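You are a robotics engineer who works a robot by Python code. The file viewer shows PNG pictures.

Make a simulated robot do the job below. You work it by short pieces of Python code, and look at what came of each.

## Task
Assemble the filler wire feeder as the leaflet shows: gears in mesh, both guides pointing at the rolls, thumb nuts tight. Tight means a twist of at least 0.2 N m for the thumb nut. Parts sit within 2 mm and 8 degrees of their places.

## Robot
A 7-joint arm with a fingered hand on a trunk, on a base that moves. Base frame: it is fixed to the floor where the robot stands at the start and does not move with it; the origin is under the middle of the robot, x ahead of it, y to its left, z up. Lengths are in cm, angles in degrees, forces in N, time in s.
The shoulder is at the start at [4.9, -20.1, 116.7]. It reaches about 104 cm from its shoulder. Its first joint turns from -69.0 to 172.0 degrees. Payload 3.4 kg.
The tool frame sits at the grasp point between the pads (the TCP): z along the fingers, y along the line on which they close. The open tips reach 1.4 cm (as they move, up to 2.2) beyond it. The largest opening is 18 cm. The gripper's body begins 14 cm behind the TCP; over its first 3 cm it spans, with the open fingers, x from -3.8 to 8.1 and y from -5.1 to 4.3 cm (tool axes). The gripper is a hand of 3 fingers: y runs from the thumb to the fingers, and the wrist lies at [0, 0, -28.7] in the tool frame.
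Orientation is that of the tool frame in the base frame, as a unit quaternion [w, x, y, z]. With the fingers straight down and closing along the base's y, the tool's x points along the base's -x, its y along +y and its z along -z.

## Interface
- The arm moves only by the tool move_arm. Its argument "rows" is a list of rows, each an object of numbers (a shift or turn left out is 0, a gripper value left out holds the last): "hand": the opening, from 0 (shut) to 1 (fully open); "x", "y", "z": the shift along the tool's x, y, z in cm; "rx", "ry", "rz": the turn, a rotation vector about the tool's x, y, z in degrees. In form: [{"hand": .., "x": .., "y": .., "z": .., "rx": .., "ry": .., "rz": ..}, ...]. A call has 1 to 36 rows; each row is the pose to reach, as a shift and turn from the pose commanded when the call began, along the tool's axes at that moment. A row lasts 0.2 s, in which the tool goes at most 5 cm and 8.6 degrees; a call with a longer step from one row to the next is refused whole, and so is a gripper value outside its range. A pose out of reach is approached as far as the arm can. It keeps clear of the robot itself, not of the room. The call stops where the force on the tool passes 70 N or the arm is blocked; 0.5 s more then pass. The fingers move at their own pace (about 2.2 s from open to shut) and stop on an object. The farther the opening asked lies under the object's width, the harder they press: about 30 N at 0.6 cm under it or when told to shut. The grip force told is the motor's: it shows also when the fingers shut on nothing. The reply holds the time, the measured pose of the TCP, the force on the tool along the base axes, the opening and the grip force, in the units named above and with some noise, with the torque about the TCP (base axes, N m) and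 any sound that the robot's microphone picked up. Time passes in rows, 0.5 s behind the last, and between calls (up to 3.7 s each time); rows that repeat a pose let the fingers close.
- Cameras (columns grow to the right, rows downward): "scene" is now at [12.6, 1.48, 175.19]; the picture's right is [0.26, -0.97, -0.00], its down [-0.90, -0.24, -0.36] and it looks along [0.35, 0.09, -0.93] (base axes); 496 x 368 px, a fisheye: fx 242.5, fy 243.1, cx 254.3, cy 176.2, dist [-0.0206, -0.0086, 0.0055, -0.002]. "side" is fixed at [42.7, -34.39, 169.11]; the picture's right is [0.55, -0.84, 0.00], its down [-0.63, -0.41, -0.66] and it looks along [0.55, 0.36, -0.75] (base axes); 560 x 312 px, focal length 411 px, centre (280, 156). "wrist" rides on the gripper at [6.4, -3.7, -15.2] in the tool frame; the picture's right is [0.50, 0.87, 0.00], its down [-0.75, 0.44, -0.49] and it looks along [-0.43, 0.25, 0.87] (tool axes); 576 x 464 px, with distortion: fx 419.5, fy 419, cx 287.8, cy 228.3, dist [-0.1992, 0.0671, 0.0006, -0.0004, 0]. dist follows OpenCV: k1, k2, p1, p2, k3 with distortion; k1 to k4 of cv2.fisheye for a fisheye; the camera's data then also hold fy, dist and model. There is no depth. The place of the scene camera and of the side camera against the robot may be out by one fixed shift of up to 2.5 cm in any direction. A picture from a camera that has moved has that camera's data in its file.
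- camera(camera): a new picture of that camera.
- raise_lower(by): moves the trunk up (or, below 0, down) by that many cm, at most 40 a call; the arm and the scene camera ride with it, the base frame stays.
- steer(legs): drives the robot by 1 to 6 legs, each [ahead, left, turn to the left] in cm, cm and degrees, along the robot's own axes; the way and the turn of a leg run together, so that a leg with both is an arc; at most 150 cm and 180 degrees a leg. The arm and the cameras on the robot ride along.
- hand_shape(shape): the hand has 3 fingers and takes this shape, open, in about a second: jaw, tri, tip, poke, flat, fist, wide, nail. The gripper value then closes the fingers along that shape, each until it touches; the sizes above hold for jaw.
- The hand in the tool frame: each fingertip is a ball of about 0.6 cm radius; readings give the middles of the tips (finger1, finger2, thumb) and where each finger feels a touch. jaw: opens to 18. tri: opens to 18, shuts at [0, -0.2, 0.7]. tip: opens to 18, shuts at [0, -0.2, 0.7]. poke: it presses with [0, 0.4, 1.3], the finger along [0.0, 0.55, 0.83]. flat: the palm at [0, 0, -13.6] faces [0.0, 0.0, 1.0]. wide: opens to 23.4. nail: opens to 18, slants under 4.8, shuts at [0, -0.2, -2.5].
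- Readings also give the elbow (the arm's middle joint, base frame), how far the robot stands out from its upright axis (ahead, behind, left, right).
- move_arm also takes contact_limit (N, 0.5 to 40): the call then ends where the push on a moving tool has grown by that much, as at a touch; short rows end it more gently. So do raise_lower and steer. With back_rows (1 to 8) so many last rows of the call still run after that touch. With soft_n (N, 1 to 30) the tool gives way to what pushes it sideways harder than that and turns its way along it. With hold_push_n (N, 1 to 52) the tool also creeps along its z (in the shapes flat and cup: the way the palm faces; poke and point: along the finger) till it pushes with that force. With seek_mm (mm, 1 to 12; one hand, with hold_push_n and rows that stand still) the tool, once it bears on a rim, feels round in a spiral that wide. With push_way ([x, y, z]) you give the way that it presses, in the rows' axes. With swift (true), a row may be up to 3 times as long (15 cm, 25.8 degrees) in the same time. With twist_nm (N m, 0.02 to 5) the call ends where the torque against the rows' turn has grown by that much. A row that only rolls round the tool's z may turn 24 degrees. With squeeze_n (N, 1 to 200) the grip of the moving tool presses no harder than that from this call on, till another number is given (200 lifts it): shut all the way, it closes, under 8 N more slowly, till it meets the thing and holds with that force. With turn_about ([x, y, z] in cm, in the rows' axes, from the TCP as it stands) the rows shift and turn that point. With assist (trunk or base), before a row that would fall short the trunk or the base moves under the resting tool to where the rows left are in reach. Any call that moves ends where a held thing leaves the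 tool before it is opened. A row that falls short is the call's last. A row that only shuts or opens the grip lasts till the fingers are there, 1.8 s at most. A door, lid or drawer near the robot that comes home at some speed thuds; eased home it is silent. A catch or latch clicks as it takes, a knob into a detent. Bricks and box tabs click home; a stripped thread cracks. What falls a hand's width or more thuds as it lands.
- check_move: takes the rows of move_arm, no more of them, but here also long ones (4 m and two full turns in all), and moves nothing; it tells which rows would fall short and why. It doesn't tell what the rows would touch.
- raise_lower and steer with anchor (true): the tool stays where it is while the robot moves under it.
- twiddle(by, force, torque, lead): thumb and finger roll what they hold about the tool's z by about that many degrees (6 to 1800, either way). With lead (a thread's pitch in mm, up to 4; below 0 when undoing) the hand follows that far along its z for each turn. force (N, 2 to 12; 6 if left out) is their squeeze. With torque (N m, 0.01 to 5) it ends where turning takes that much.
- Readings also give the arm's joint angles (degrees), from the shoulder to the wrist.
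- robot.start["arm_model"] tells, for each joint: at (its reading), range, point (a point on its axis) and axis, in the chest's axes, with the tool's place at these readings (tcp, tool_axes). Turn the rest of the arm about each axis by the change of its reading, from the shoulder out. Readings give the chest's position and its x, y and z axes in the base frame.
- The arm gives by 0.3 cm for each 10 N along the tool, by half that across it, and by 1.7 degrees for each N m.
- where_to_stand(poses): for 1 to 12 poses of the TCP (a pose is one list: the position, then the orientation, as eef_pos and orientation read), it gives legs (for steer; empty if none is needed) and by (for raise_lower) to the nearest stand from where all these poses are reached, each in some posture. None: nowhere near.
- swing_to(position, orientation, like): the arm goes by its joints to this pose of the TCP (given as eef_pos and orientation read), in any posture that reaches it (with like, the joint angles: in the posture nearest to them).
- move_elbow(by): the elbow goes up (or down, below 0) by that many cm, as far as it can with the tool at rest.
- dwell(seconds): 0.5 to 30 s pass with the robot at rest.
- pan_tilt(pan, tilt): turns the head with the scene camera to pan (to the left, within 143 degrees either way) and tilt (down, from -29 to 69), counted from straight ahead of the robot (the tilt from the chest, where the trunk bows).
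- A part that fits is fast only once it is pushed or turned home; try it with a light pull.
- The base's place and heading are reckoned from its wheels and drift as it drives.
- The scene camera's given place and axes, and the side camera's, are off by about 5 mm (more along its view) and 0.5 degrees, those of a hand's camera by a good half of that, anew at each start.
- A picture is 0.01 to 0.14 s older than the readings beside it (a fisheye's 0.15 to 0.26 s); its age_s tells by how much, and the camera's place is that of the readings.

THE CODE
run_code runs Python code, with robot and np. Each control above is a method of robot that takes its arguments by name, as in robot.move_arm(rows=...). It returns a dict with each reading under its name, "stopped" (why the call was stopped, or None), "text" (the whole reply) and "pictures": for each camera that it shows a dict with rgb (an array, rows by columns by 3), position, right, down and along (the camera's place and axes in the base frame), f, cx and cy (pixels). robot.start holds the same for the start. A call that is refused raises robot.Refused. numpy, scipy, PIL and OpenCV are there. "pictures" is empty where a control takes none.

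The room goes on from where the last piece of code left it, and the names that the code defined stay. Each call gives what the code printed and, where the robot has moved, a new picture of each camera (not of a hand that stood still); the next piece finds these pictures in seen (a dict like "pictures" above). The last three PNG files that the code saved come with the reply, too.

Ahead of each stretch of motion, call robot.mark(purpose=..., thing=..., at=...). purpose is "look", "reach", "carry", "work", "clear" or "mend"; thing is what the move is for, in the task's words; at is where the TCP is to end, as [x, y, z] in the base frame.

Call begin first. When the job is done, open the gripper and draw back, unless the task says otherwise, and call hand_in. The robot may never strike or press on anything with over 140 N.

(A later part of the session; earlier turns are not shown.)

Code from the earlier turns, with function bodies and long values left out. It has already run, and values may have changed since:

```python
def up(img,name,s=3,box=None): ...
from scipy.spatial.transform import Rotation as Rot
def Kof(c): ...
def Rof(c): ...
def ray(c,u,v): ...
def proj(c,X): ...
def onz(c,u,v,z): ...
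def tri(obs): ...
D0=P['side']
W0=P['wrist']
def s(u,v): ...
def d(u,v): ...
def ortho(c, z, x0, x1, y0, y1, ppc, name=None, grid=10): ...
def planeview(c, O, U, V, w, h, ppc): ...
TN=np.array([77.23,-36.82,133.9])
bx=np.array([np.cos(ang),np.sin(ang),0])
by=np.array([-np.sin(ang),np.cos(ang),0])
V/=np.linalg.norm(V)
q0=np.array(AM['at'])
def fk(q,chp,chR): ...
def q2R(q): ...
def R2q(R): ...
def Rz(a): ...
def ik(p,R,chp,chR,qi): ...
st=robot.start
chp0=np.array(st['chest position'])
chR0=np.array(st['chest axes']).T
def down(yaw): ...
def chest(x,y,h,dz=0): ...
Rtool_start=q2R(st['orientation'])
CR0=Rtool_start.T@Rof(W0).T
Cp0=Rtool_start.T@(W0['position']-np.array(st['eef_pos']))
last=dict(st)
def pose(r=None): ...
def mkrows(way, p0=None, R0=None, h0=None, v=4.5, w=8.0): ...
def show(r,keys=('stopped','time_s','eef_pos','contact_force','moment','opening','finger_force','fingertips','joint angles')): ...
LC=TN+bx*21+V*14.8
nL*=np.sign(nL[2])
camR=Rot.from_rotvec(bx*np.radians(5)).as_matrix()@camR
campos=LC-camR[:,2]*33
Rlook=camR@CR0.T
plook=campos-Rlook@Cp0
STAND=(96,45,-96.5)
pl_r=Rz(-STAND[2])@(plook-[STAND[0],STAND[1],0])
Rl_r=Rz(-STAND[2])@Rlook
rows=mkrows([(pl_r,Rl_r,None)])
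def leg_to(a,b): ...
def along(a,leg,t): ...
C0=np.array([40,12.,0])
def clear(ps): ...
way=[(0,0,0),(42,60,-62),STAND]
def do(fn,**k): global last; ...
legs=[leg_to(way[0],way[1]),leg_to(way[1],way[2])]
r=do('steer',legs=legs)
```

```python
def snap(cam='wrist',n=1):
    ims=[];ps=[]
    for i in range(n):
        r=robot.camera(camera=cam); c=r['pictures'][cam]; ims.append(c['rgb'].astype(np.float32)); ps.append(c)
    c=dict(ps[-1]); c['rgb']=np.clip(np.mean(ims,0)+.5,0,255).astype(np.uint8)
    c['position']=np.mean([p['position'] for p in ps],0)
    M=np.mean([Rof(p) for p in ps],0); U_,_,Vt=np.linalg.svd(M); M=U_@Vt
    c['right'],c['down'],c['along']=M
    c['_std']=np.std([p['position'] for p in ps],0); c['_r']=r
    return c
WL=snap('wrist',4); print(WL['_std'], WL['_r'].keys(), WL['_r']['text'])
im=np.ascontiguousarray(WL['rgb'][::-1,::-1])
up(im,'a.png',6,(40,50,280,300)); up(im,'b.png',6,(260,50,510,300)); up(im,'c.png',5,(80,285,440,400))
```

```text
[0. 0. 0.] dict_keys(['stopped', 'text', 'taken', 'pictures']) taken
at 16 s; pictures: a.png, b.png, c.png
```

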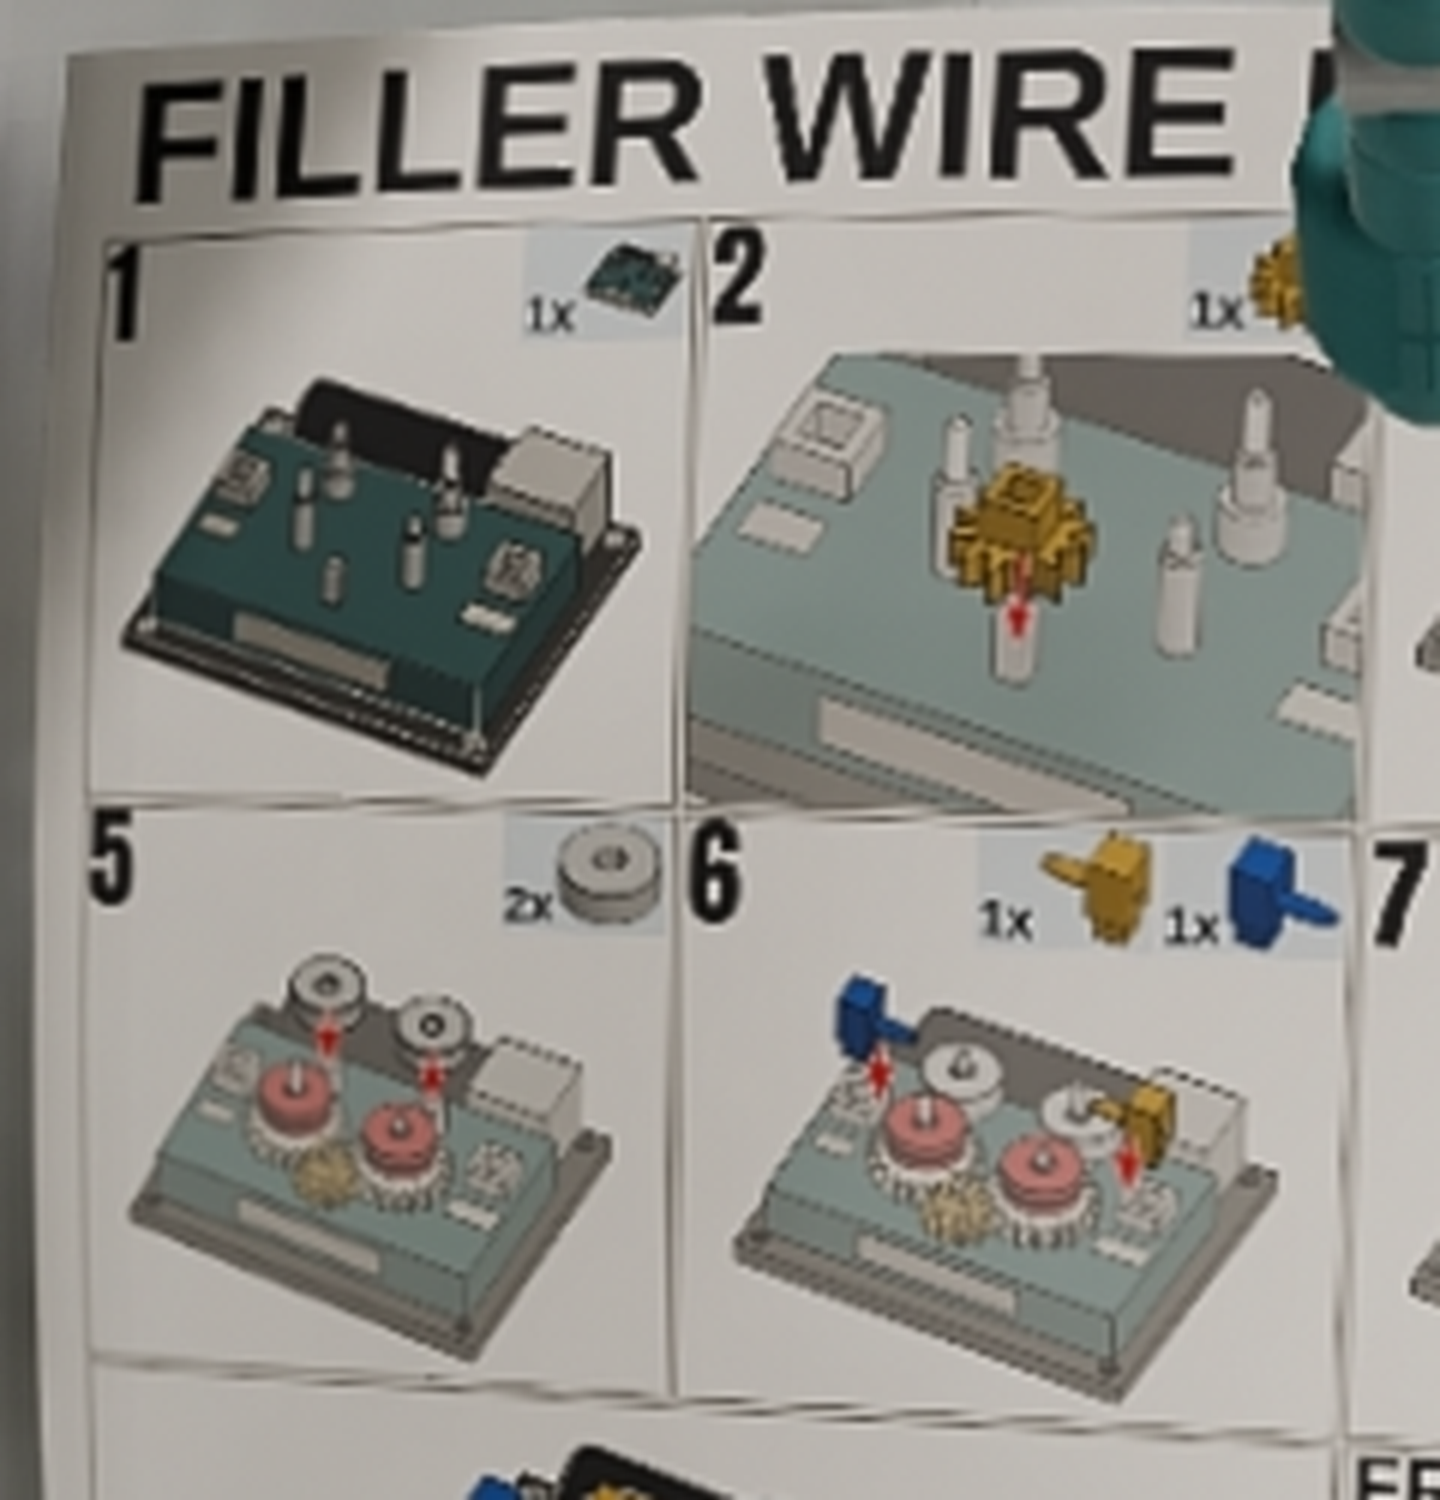

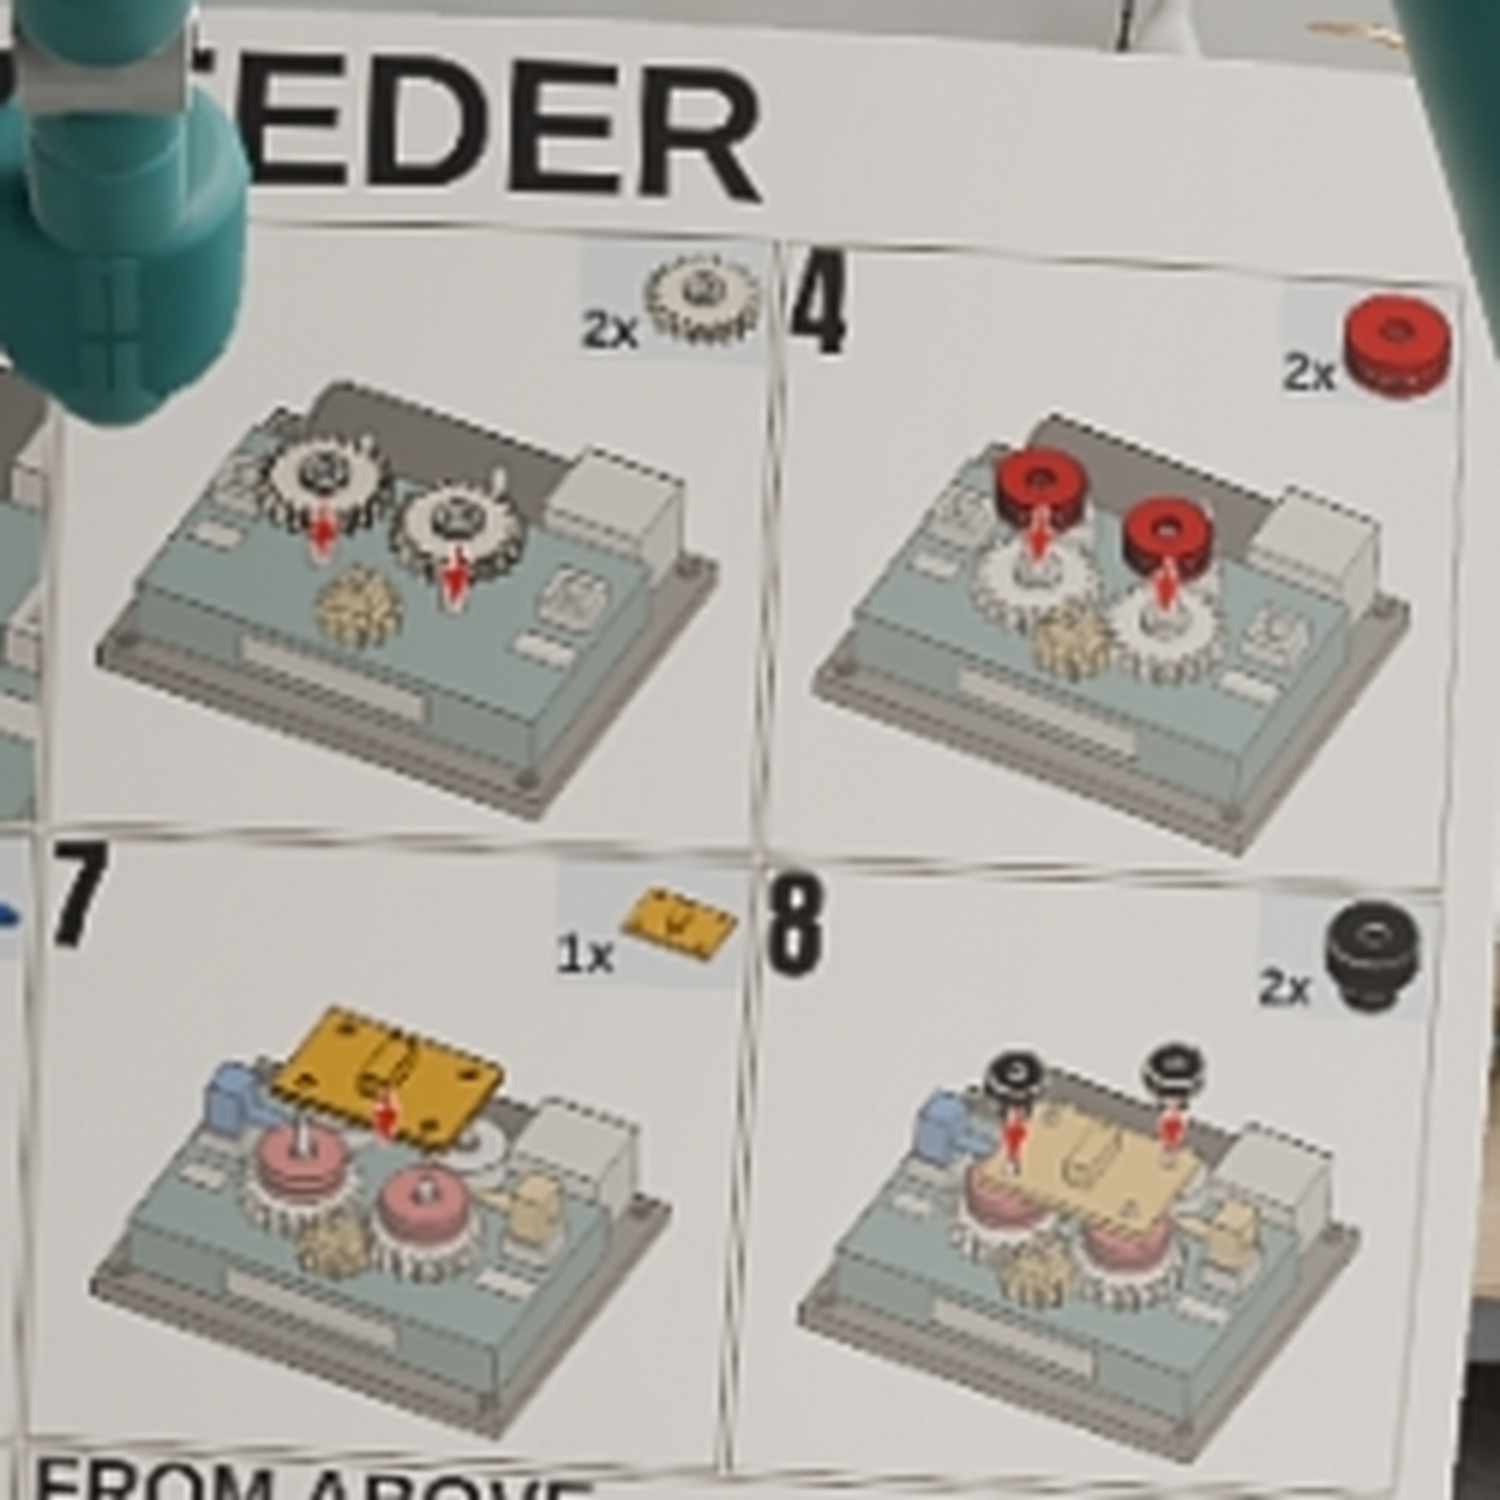

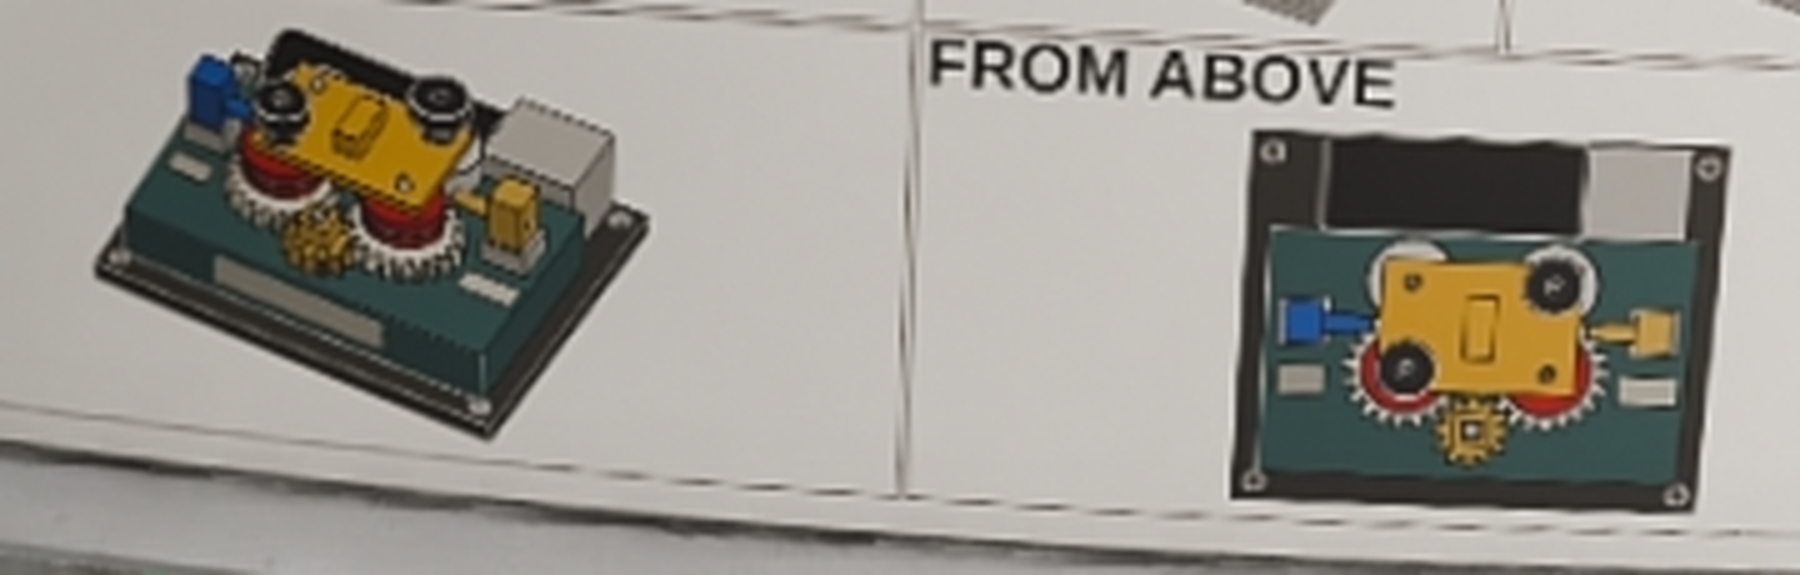

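```python
a=robot.camera(camera='side')['pictures']['side']; b=robot.camera(camera='side')['pictures']['side']
print(np.abs(a['rgb'].astype(int)-b['rgb']).mean(), a['position'],D0['position'],a['along'],D0['along'])
S1=snap('scene',6); D1=snap('side',6)
print({k:v for k,v in S1.items() if k not in('rgb','_r')})
up(S1['rgb'],'a.png',8,(190,70,390,230)); up(D1['rgb'],'b.png',9,(235,105,405,285)); up(D1['rgb'],'c.png',10,(140,240,280,312))
```

```text
0.8852125305250306 [ 42.7  -34.39 169.11] [ 42.7  -34.39 169.11] [ 0.55  0.36 -0.75] [ 0.55  0.36 -0.75]
{'position': array([ 90.89,  33.66, 175.31]), 'right': array([-0.98, -0.19, -0.  ]), 'down': array([-0.18,  0.92, -0.36]), 'along': array([ 0.07, -0.35, -0.93]), 'f': 242.5, 'cx': 254.3, 'cy': 176.2, 'fy': 243.1, 'dist': array([-0.02, -0.01,  0.01, -0.  ]), 'model': 'fisheye', 'age_s': 0.228, '_std': array([0., 0., 0.])}
at 16 s; pictures: a.png, b.png, c.png
```

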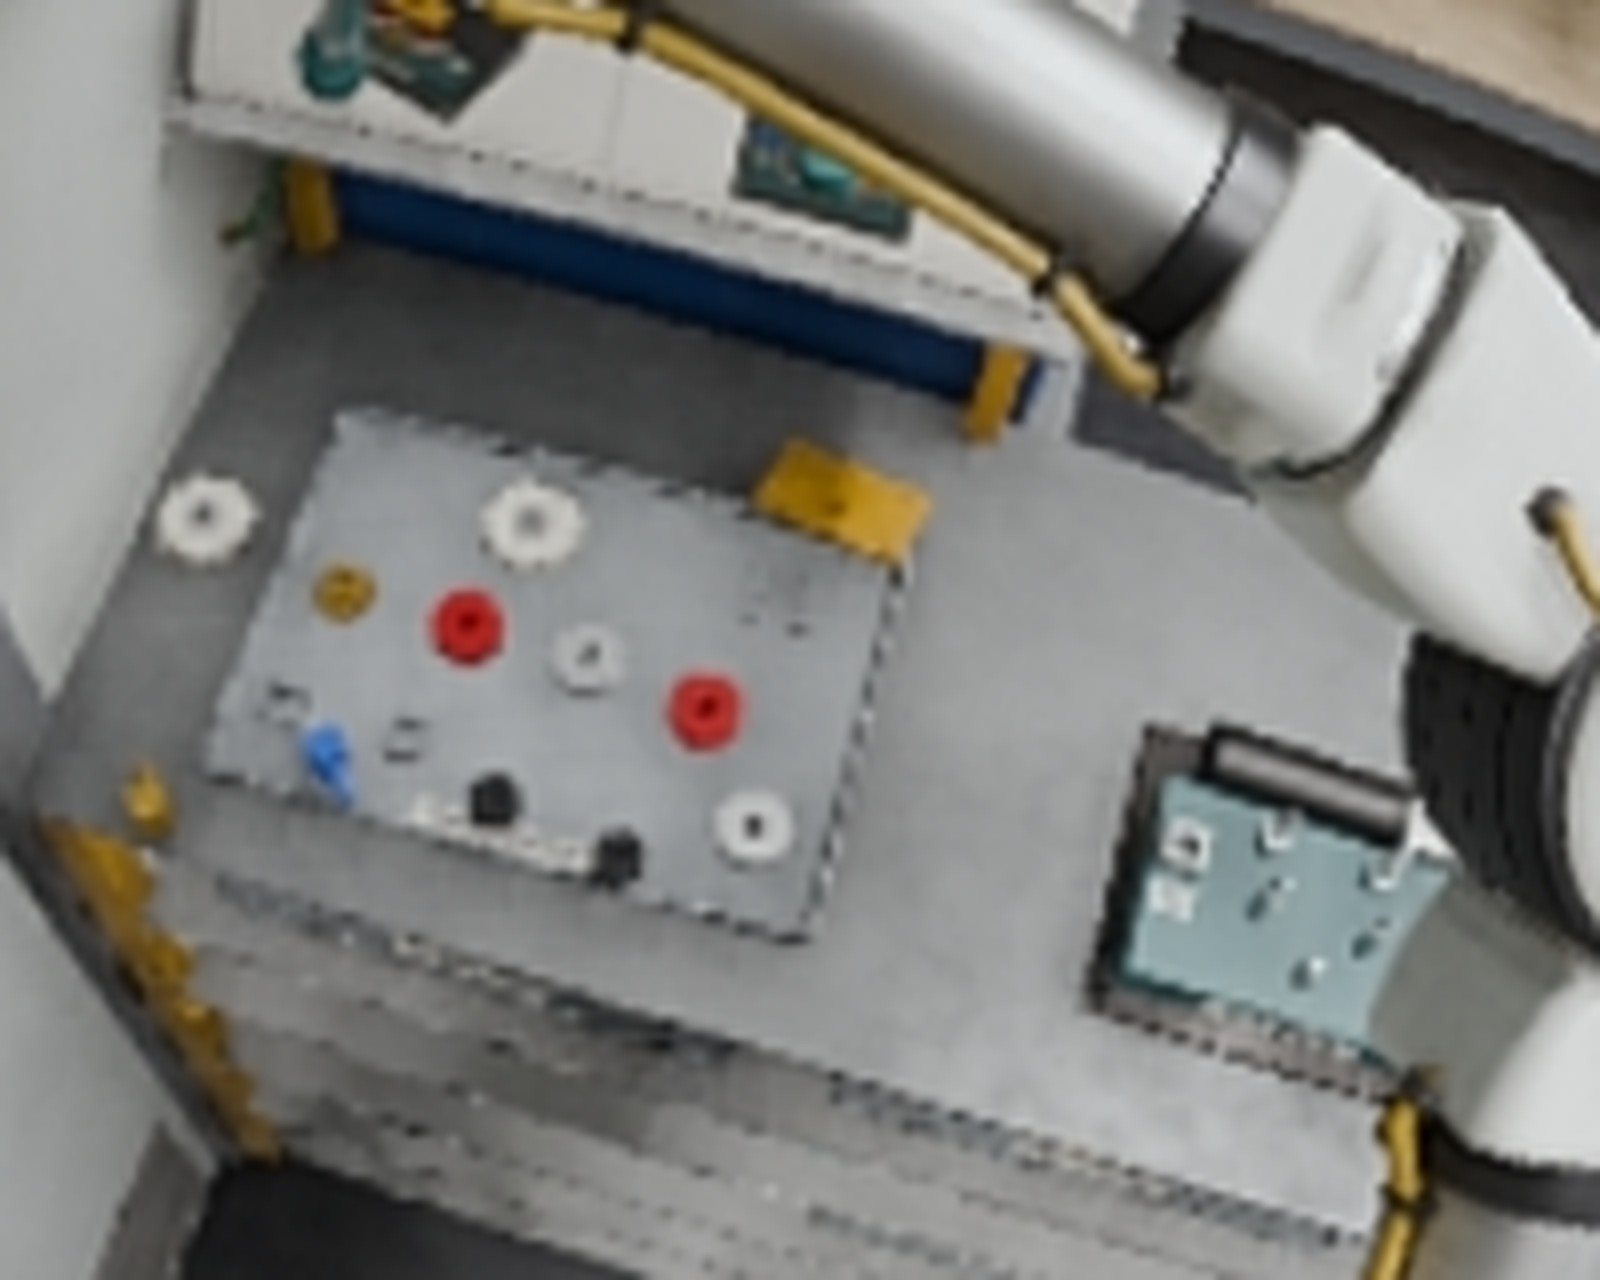

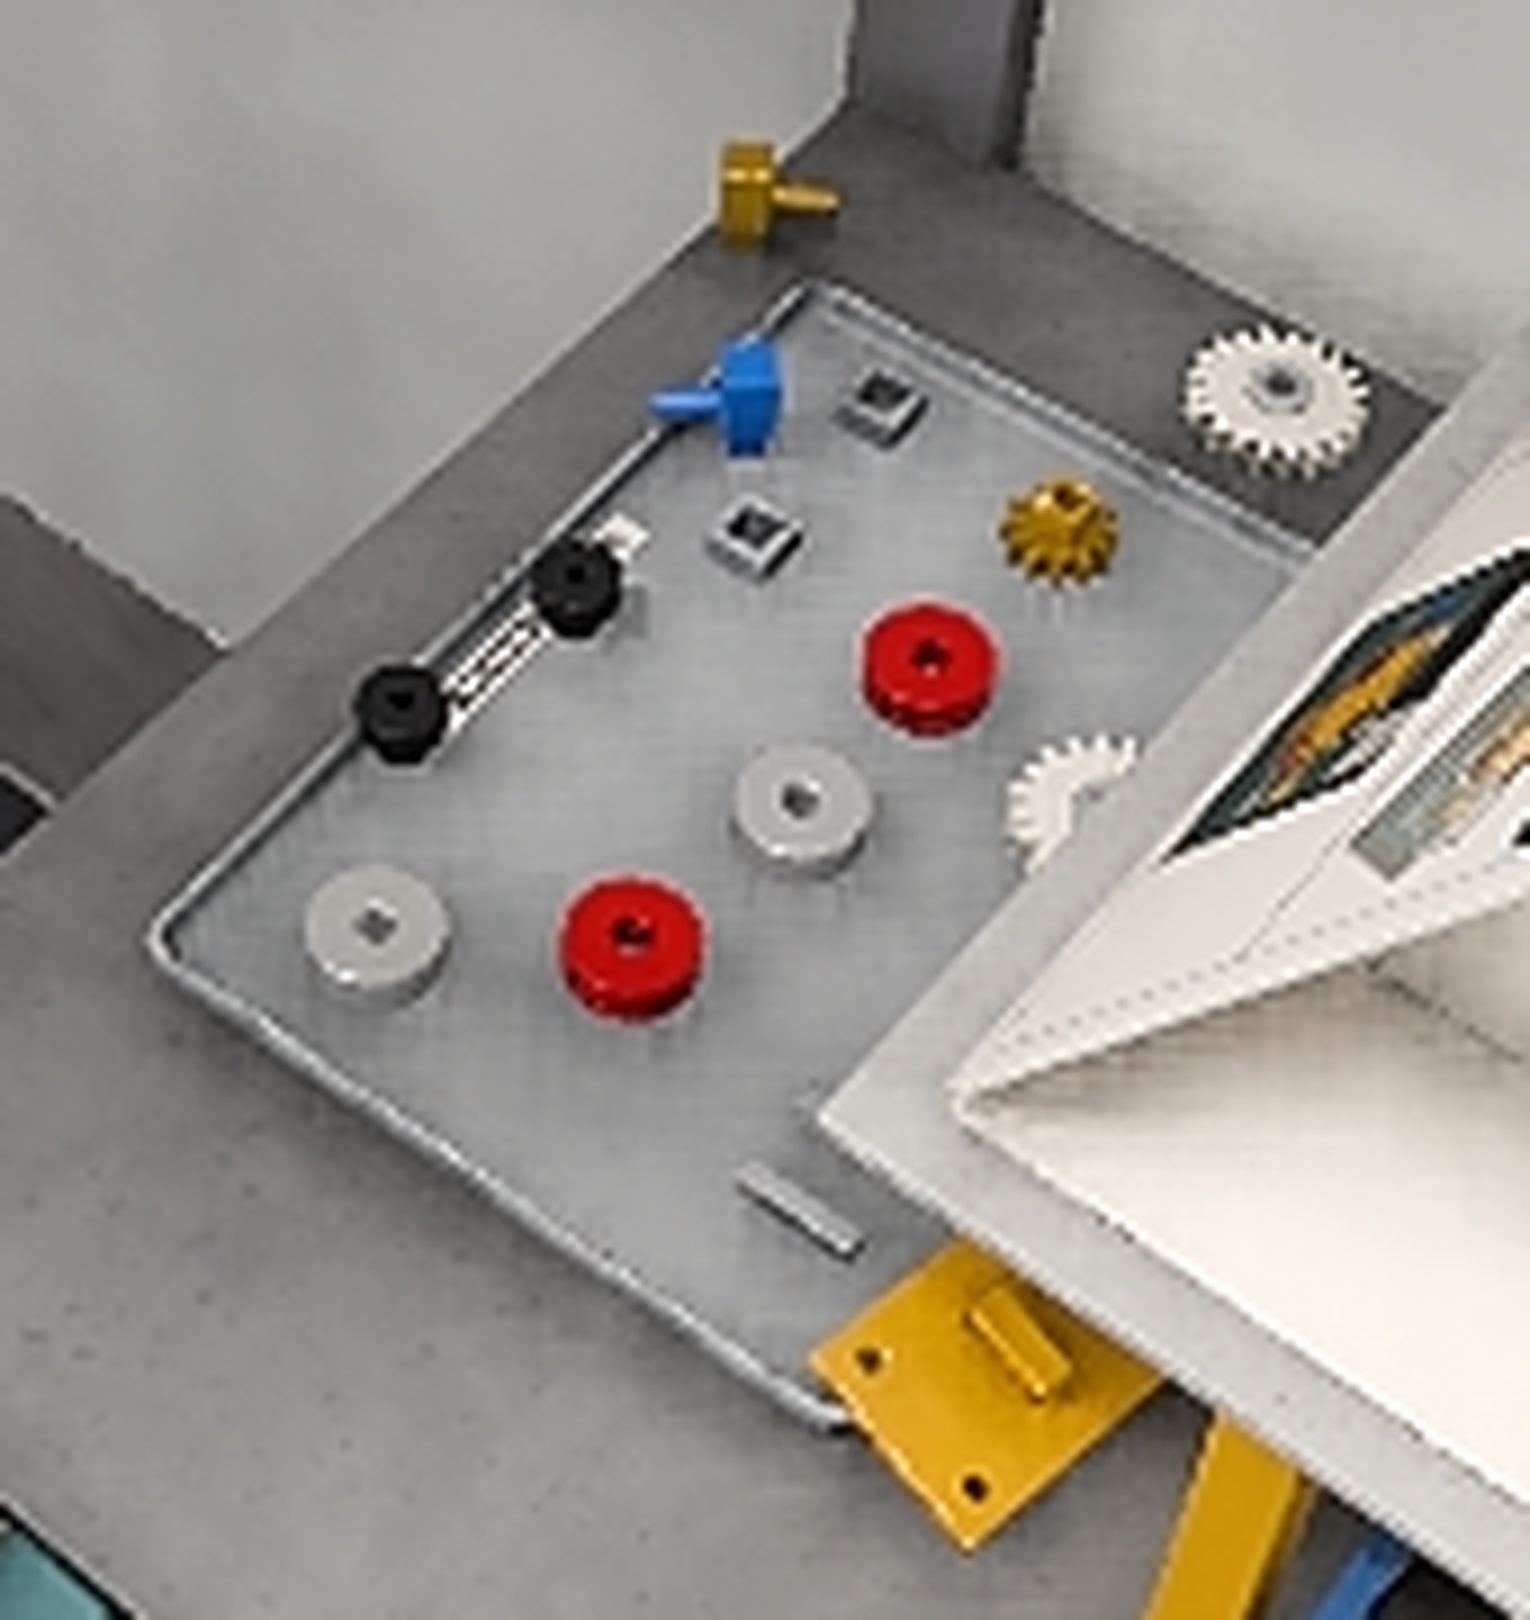

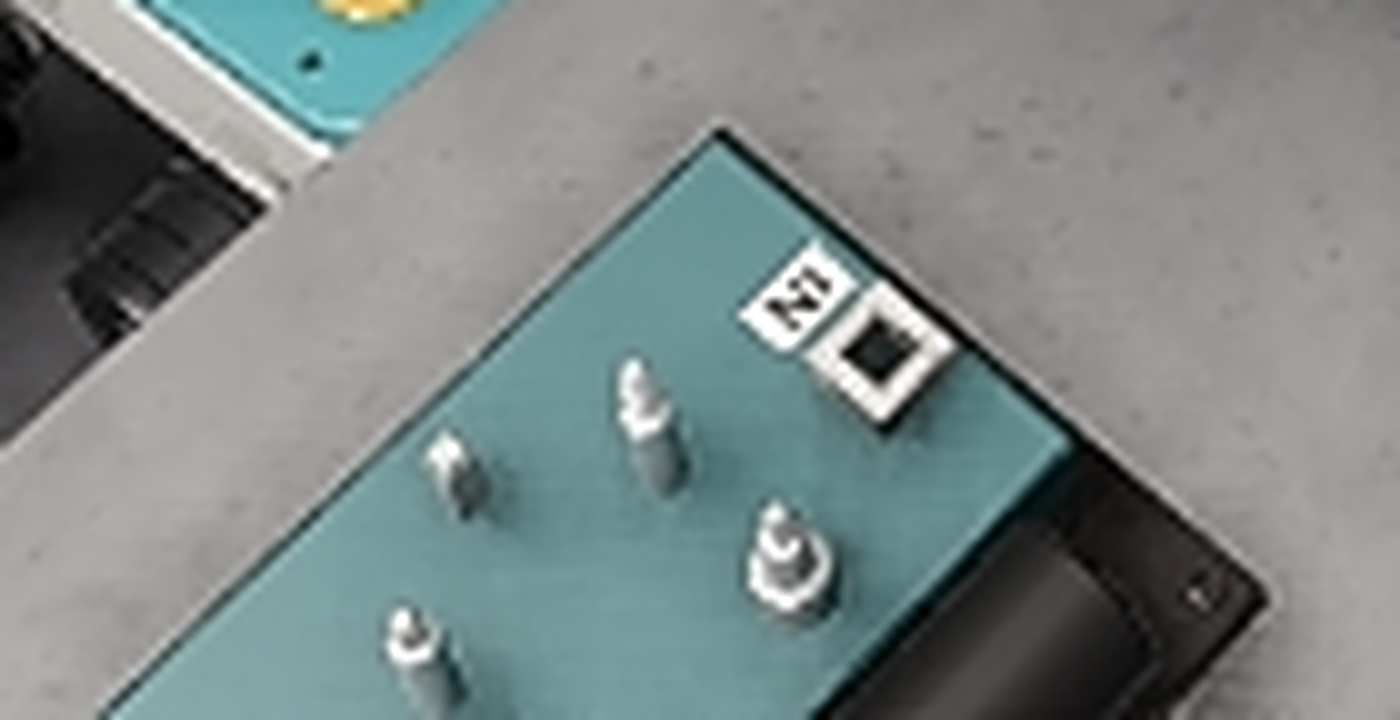

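```python
def s1(u,v): return (S1,190+(u+.5)/8-.5,70+(v+.5)/8-.5)
def d1(u,v): return (D1,235+(u+.5)/9-.5,105+(v+.5)/9-.5)
for n,a,b in [('red1',s1(468,622),d1(930,657)),('red2',s1(707,707),d1(633,935)),('white',s1(205,512),d1(1280,383)),('grey',s1(755,824),d1(376,926)),('pinion',s1(342,585),d1(1066,497)),('blue',s1(322,745),d1(752,358)),('brass',s1(143,790),d1(747,160))]:
    print(n,*tri([a,b]),onz(*a,88.8))
print('cover',onz(*s1(840,498),88.5),'white2',onz(*s1(533,520),88.5),'shaft',onz(*s1(1315,965),93),'in',onz(*s1(1187,843),92))
print('shelf',onz(*s1(170,130),108),onz(*s1(1050,365),108))
Rn=q2R(last['orientation']); print(Rn.T@(WL['position']-np.array(last['eef_pos'])),Rn.T@Rof(WL).T)
def chest_now(): return np.array(last['chest position']),np.array(last['chest axes']).T
YAW=-126.5
for nm,p in [('OUT',(52,-4,93)),('feeder',(60,-3,93)),('cover',(86,-22,90)),('guide',(116,1.4,90)),('gear',(118,-15,88)),('gearup',(118,-15,98)),('pinion',(110,-11.6,88)),('tray',(104,0,106))]:
    q,e=ik(np.array(p,float),down(YAW),*chest_now(),q0); print(nm,q.round(0),round(e,2),fk(q,*chest_now())[2][3])
print(down(YAW)@CR0)
```

```text
red1 [102.9  -11.15  89.18] [1.9, 3.2] [102.35 -10.75  88.8 ]
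red2 [90.5  -8.92 89.11] [2.4, 4.0] [89.79 -8.39 88.8 ]
white [117.7  -14.99  89.17] [1.6, 2.6] [117.26 -14.64  88.8 ]
grey [87.21 -3.18 89.02] [2.2, 3.7] [86.54 -2.68 88.8 ]
pinion [109.57 -11.81  89.79] [2.1, 3.4] [109.11 -11.65  88.8 ]
blue [108.18  -2.31  91.26] [2.1, 3.2] [108.02  -2.75  88.8 ]
brass [115.87   1.81  91.04] [1.0, 1.4] [116.2    1.25  88.8 ]
cover [ 84.67 -22.05  88.5 ] white2 [100.3  -17.43  88.5 ] shaft [59.07  0.91 93.  ] in [65.74 -4.48 92.  ]
shelf [118.95 -24.15 108.  ] [ 77.66 -18.48 108.  ]
[  6.32  -3.66 -15.1 ] [[ 0.5  -0.75 -0.42]
 [ 0.87  0.44  0.25]
 [-0.   -0.49  0.87]]
OUT [ 95.  68. -81. 117.  93. -97.  -9.] 0.0 [ 34.26  27.98 117.09]
feeder [ 96.  63. -82. 123.  94. -97.   3.] 0.0 [ 35.89  24.55 117.37]
cover [ 94.  14. -85.  76.  88. -94.   4.] 0.0 [ 61.23   5.19 116.28]
guide [ 96. -13. -88.  90.  91. -92.  46.] 0.0 [ 79.36   5.38 117.69]
gear [ 95. -23. -90.  52.  89. -87.  17.] 1.89 [ 85.57   7.52 116.76]
gearup [105. -23. -87.  50.  97. -92.  17.] 2.23 [ 85.6    8.06 122.99]
pinion [ 93. -10. -88.  73.  87. -92.  25.] 0.0 [ 77.04   4.88 115.57]
tray [115.   4. -82. 100. 111. -95.  41.] 0.0 [ 68.05   6.62 130.22]
[[ 0.99 -0.1  -0.06]
 [-0.11 -0.87 -0.49]
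 [-0.    0.49 -0.87]]
at 16 s; pictures: none, as the robot has not moved
```

```python
for yaw in (-126.5,-100,-150):
    rows=mkrows([((104,0,106),down(yaw),None),((117.4,-14.8,97),down(yaw),None),((117.4,-14.8,87),down(yaw),None)],v=5,w=8.5)
    print(yaw,robot.check_move(rows=rows)['text'])
poses=[[117.4,-14.8,z]+R2q(down(YAW)) for z in (87,97)]+[[52,-4,93]+R2q(down(YAW))]
print(robot.where_to_stand(poses=poses)['text'])
```

```text
-126.5 would fall short: row 11, 12, 13 (row 11: joint 2 at its end (1 is at the shoulder); short by 2.6 cm and 0.0 degrees; the last pose is in reach with the trunk moved by -15.0 cm; with assist the robot looks for a place from which the rows are in reach)
fingertips at the last pose, as now bent (base frame): [[126.2, -11.0, 86.3], [116.4, -24.4, 86.3], [109.7, -9.1, 86.3]]
-100 would fall short: row 11, 12, 13 (row 11: joint 2 at its end (1 is at the shoulder); short by 2.4 cm and 0.0 degrees; the last pose is in reach with the trunk moved by -15.0 cm; with assist the robot looks for a place from which the rows are in reach)
fingertips at the last pose, as now bent (base frame): [[123.6, -7.5, 86.3], [120.8, -23.8, 86.3], [108.0, -13.2, 86.3]]
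-150 would fall short: row 11, 12, 13 (row 11: joint 2 at its end (1 is at the shoulder); short by 2.6 cm and 0.0 degrees; the last pose is in reach with the trunk moved by -15.0 cm; with assist the robot looks for a place from which the rows are in reach)
fingertips at the last pose, as now bent (base frame): [[127.0, -14.8, 86.3], [112.7, -23.1, 86.3], [112.6, -6.5, 86.3]]
legs: [[7.5, 15.0, 0.0]]
by: 0.0
at 16 s; pictures: scene, wrist, side
```

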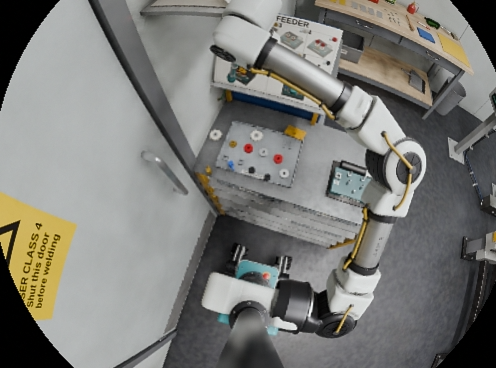

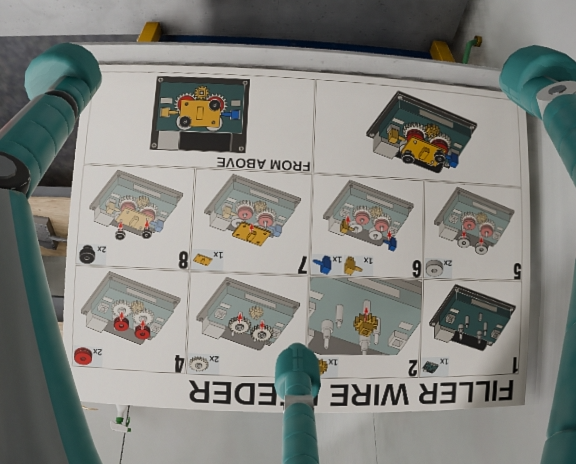

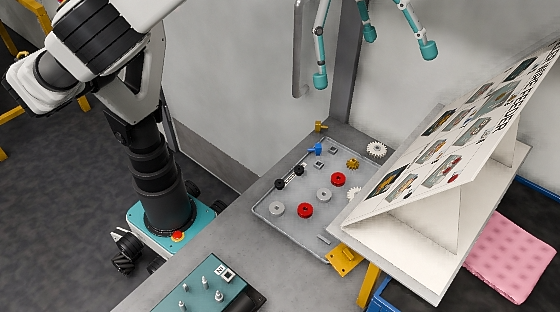

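```python
robot.mark(purpose='reach',thing='pinion',at=[109.3,-11.7,88])
r=do('move_arm',rows=mkrows([((97.5,1.5,105),down(YAW),None)],v=3.6,w=6)); show(r)
r=do('steer',legs=[[1.5,6.5,0]]); print(r['text'])
W1=snap('wrist',4); T1=pose()
def wv(c,name='a.png',s=2.5,box=None): up(c['rgb'],name,s,box)
wv(W1)
```

```text
stopped None; time_s 18.0; eef_pos [97.34, 1.29, 105.02]; contact_force [0.3, 0.5, -0.2]; moment [0.0, -0.01, 0.02]; opening 17.96; finger_force 0.0; fingertips [[8.32, 4.87, 0.64], [-8.3, 4.83, 0.75], [-0.04, -9.64, 0.68]]; joint angles [116.4, 14.0, -83.3, 112.2, 112.7, -93.1, 42.4]
time_s: 19.2
eef_pos: [102.76, -0.7, 105.04]
orientation: [0.003, 0.892, 0.452, 0.002]
contact_force: [0.1, -0.8, -0.1]
moment: [0.0, -0.01, -0.02]
opening: 17.96
finger_force: 0.1
shape: jaw
fingertips: [[8.32, 4.87, 0.64], [-8.3, 4.83, 0.75], [-0.04, -9.64, 0.68]]
joint angles: [116.3, 14.6, -83.1, 112.4, 112.9, -93.0, 42.2]
elbow: [66.77, 5.84, 130.53]
trunk travel left (down, up): [-27.6, 26.7]
robot x, y, heading: [96.28, 44.11, -93.7]
stands out: [54.6, 28.5, 27.0, 33.5]
chest position: [95.59, 40.92, 116.92]
chest axes: [[-0.0665, -0.9929, -0.0986], [0.9977, -0.0672, 0.0041], [-0.0107, -0.0981, 0.9951]]
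head pan, tilt: [14.9, 68.7]
stops so far: 1
at 19 s; pictures: scene, wrist, side, a.png
```

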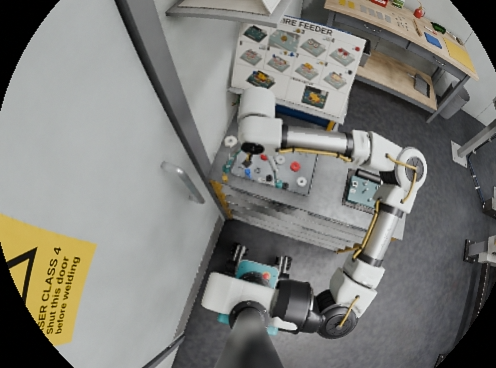

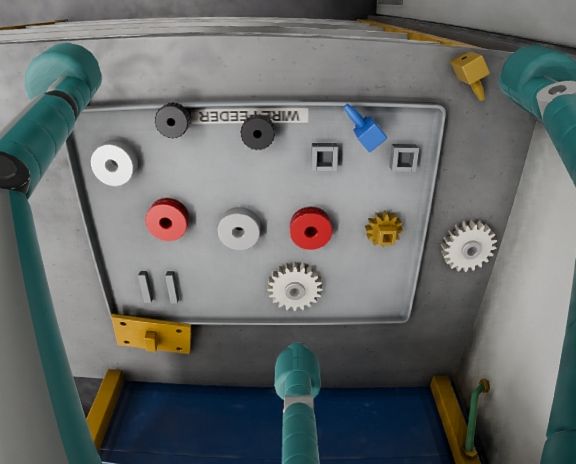

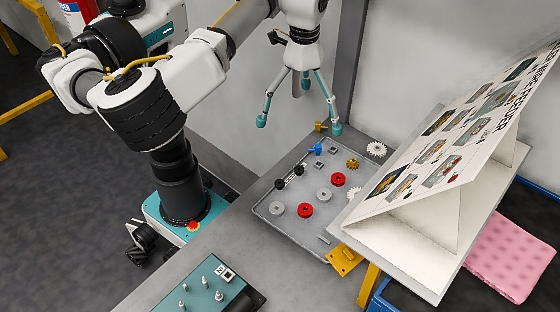

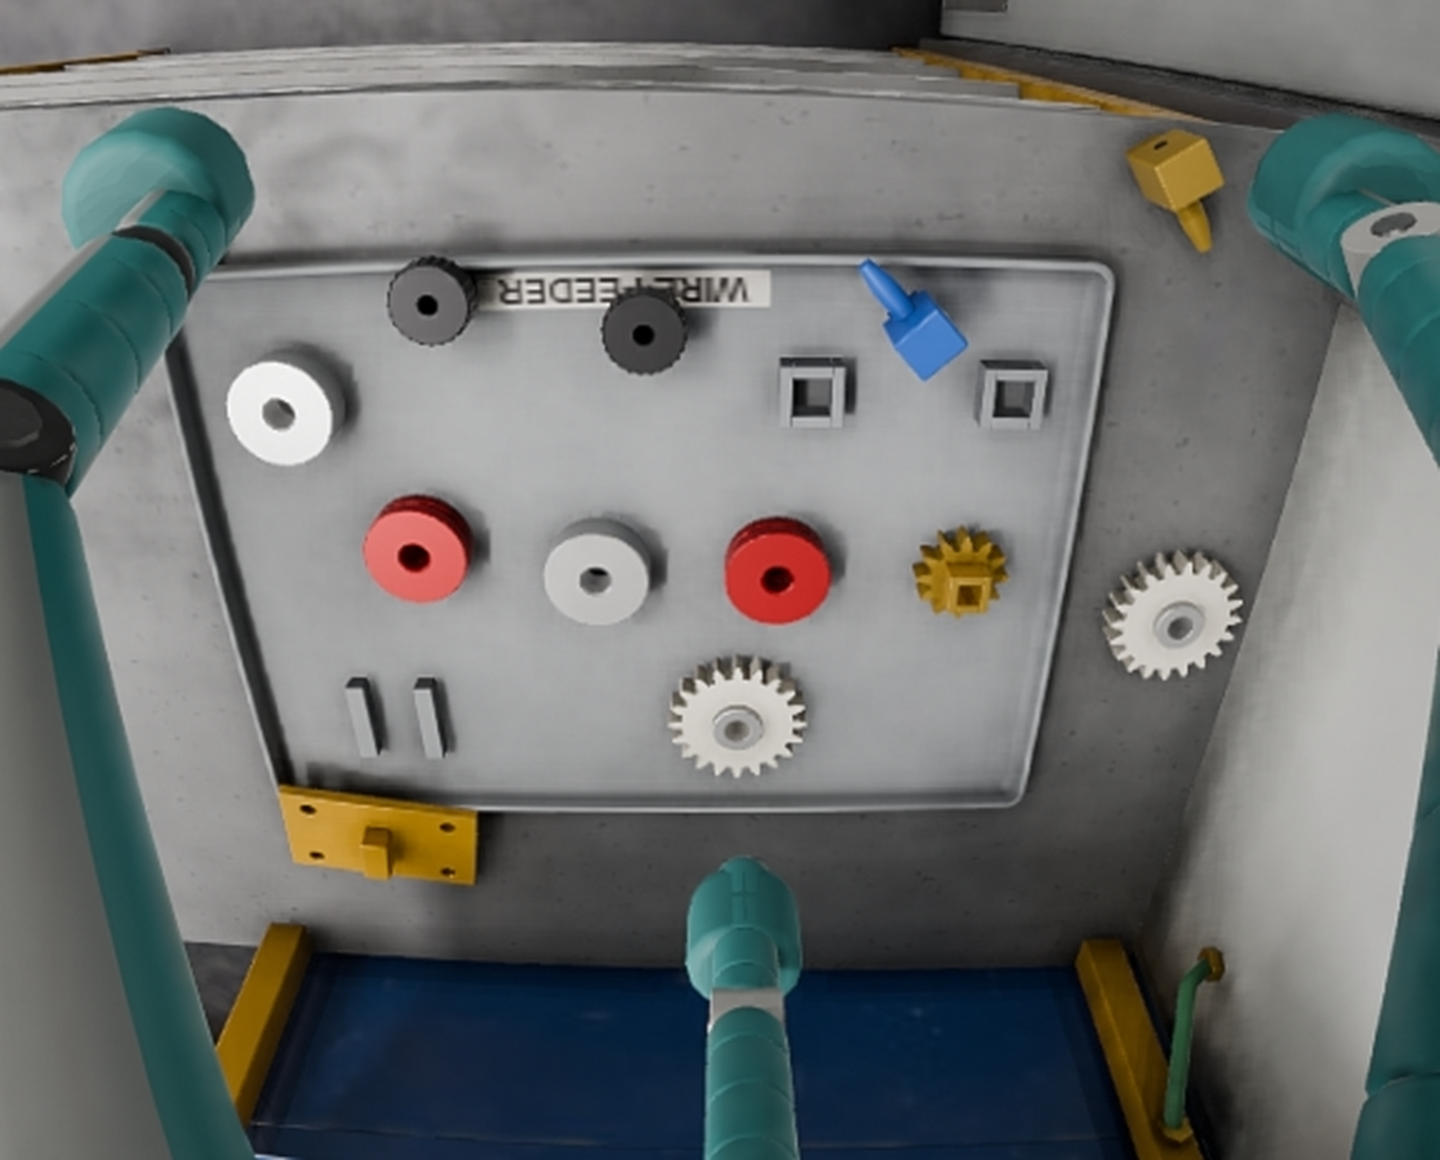

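```python
def w1(u,v): return (W1,(u+.5)/2.5-.5,(v+.5)/2.5-.5)
for n,a,b in [('red1',w1(777,579),d1(930,657)),('red2',w1(414,557),d1(633,935)),('white',w1(1179,626),d1(1280,383)),('grey',w1(279,413),d1(376,926)),('pinion',w1(969,595),d1(1066,497)),('blue',w1(930,343),d1(752,358)),('brass',w1(1187,172),d1(747,160))]:
    print(n,*tri([a,b]),onz(*a,88.8))
D2=snap('side',6)
up(D2['rgb'],'a.png',9,(235,0,365,145)); up(W0['rgb'],'b.png',8,(0,0,200,150))
up(W1['rgb'],'c.png',12,(345,190,425,270))
```

```text
red1 [103.73 -11.48  89.1 ] [0.3, 0.1] [103.71 -11.63  88.8 ]
red2 [91.41 -9.29 88.96] [0.8, 0.3] [91.31 -9.32 88.8 ]
white [118.41 -15.23  89.1 ] [1.1, 0.4] [118.45 -15.36  88.8 ]
grey [88.09 -3.52 88.8 ] [0.4, 0.1] [88.08 -3.49 88.8 ]
pinion [110.17 -12.26  90.12] [0.4, 0.1] [110.43 -13.06  88.8 ]
blue [108.71  -2.78  91.62] [0.3, 0.1] [109.2  -3.7  88.8]
brass [116.15   1.54  91.27] [0.8, 0.2] [117.28   1.06  88.8 ]
at 19 s; pictures: a.png, b.png, c.png
```

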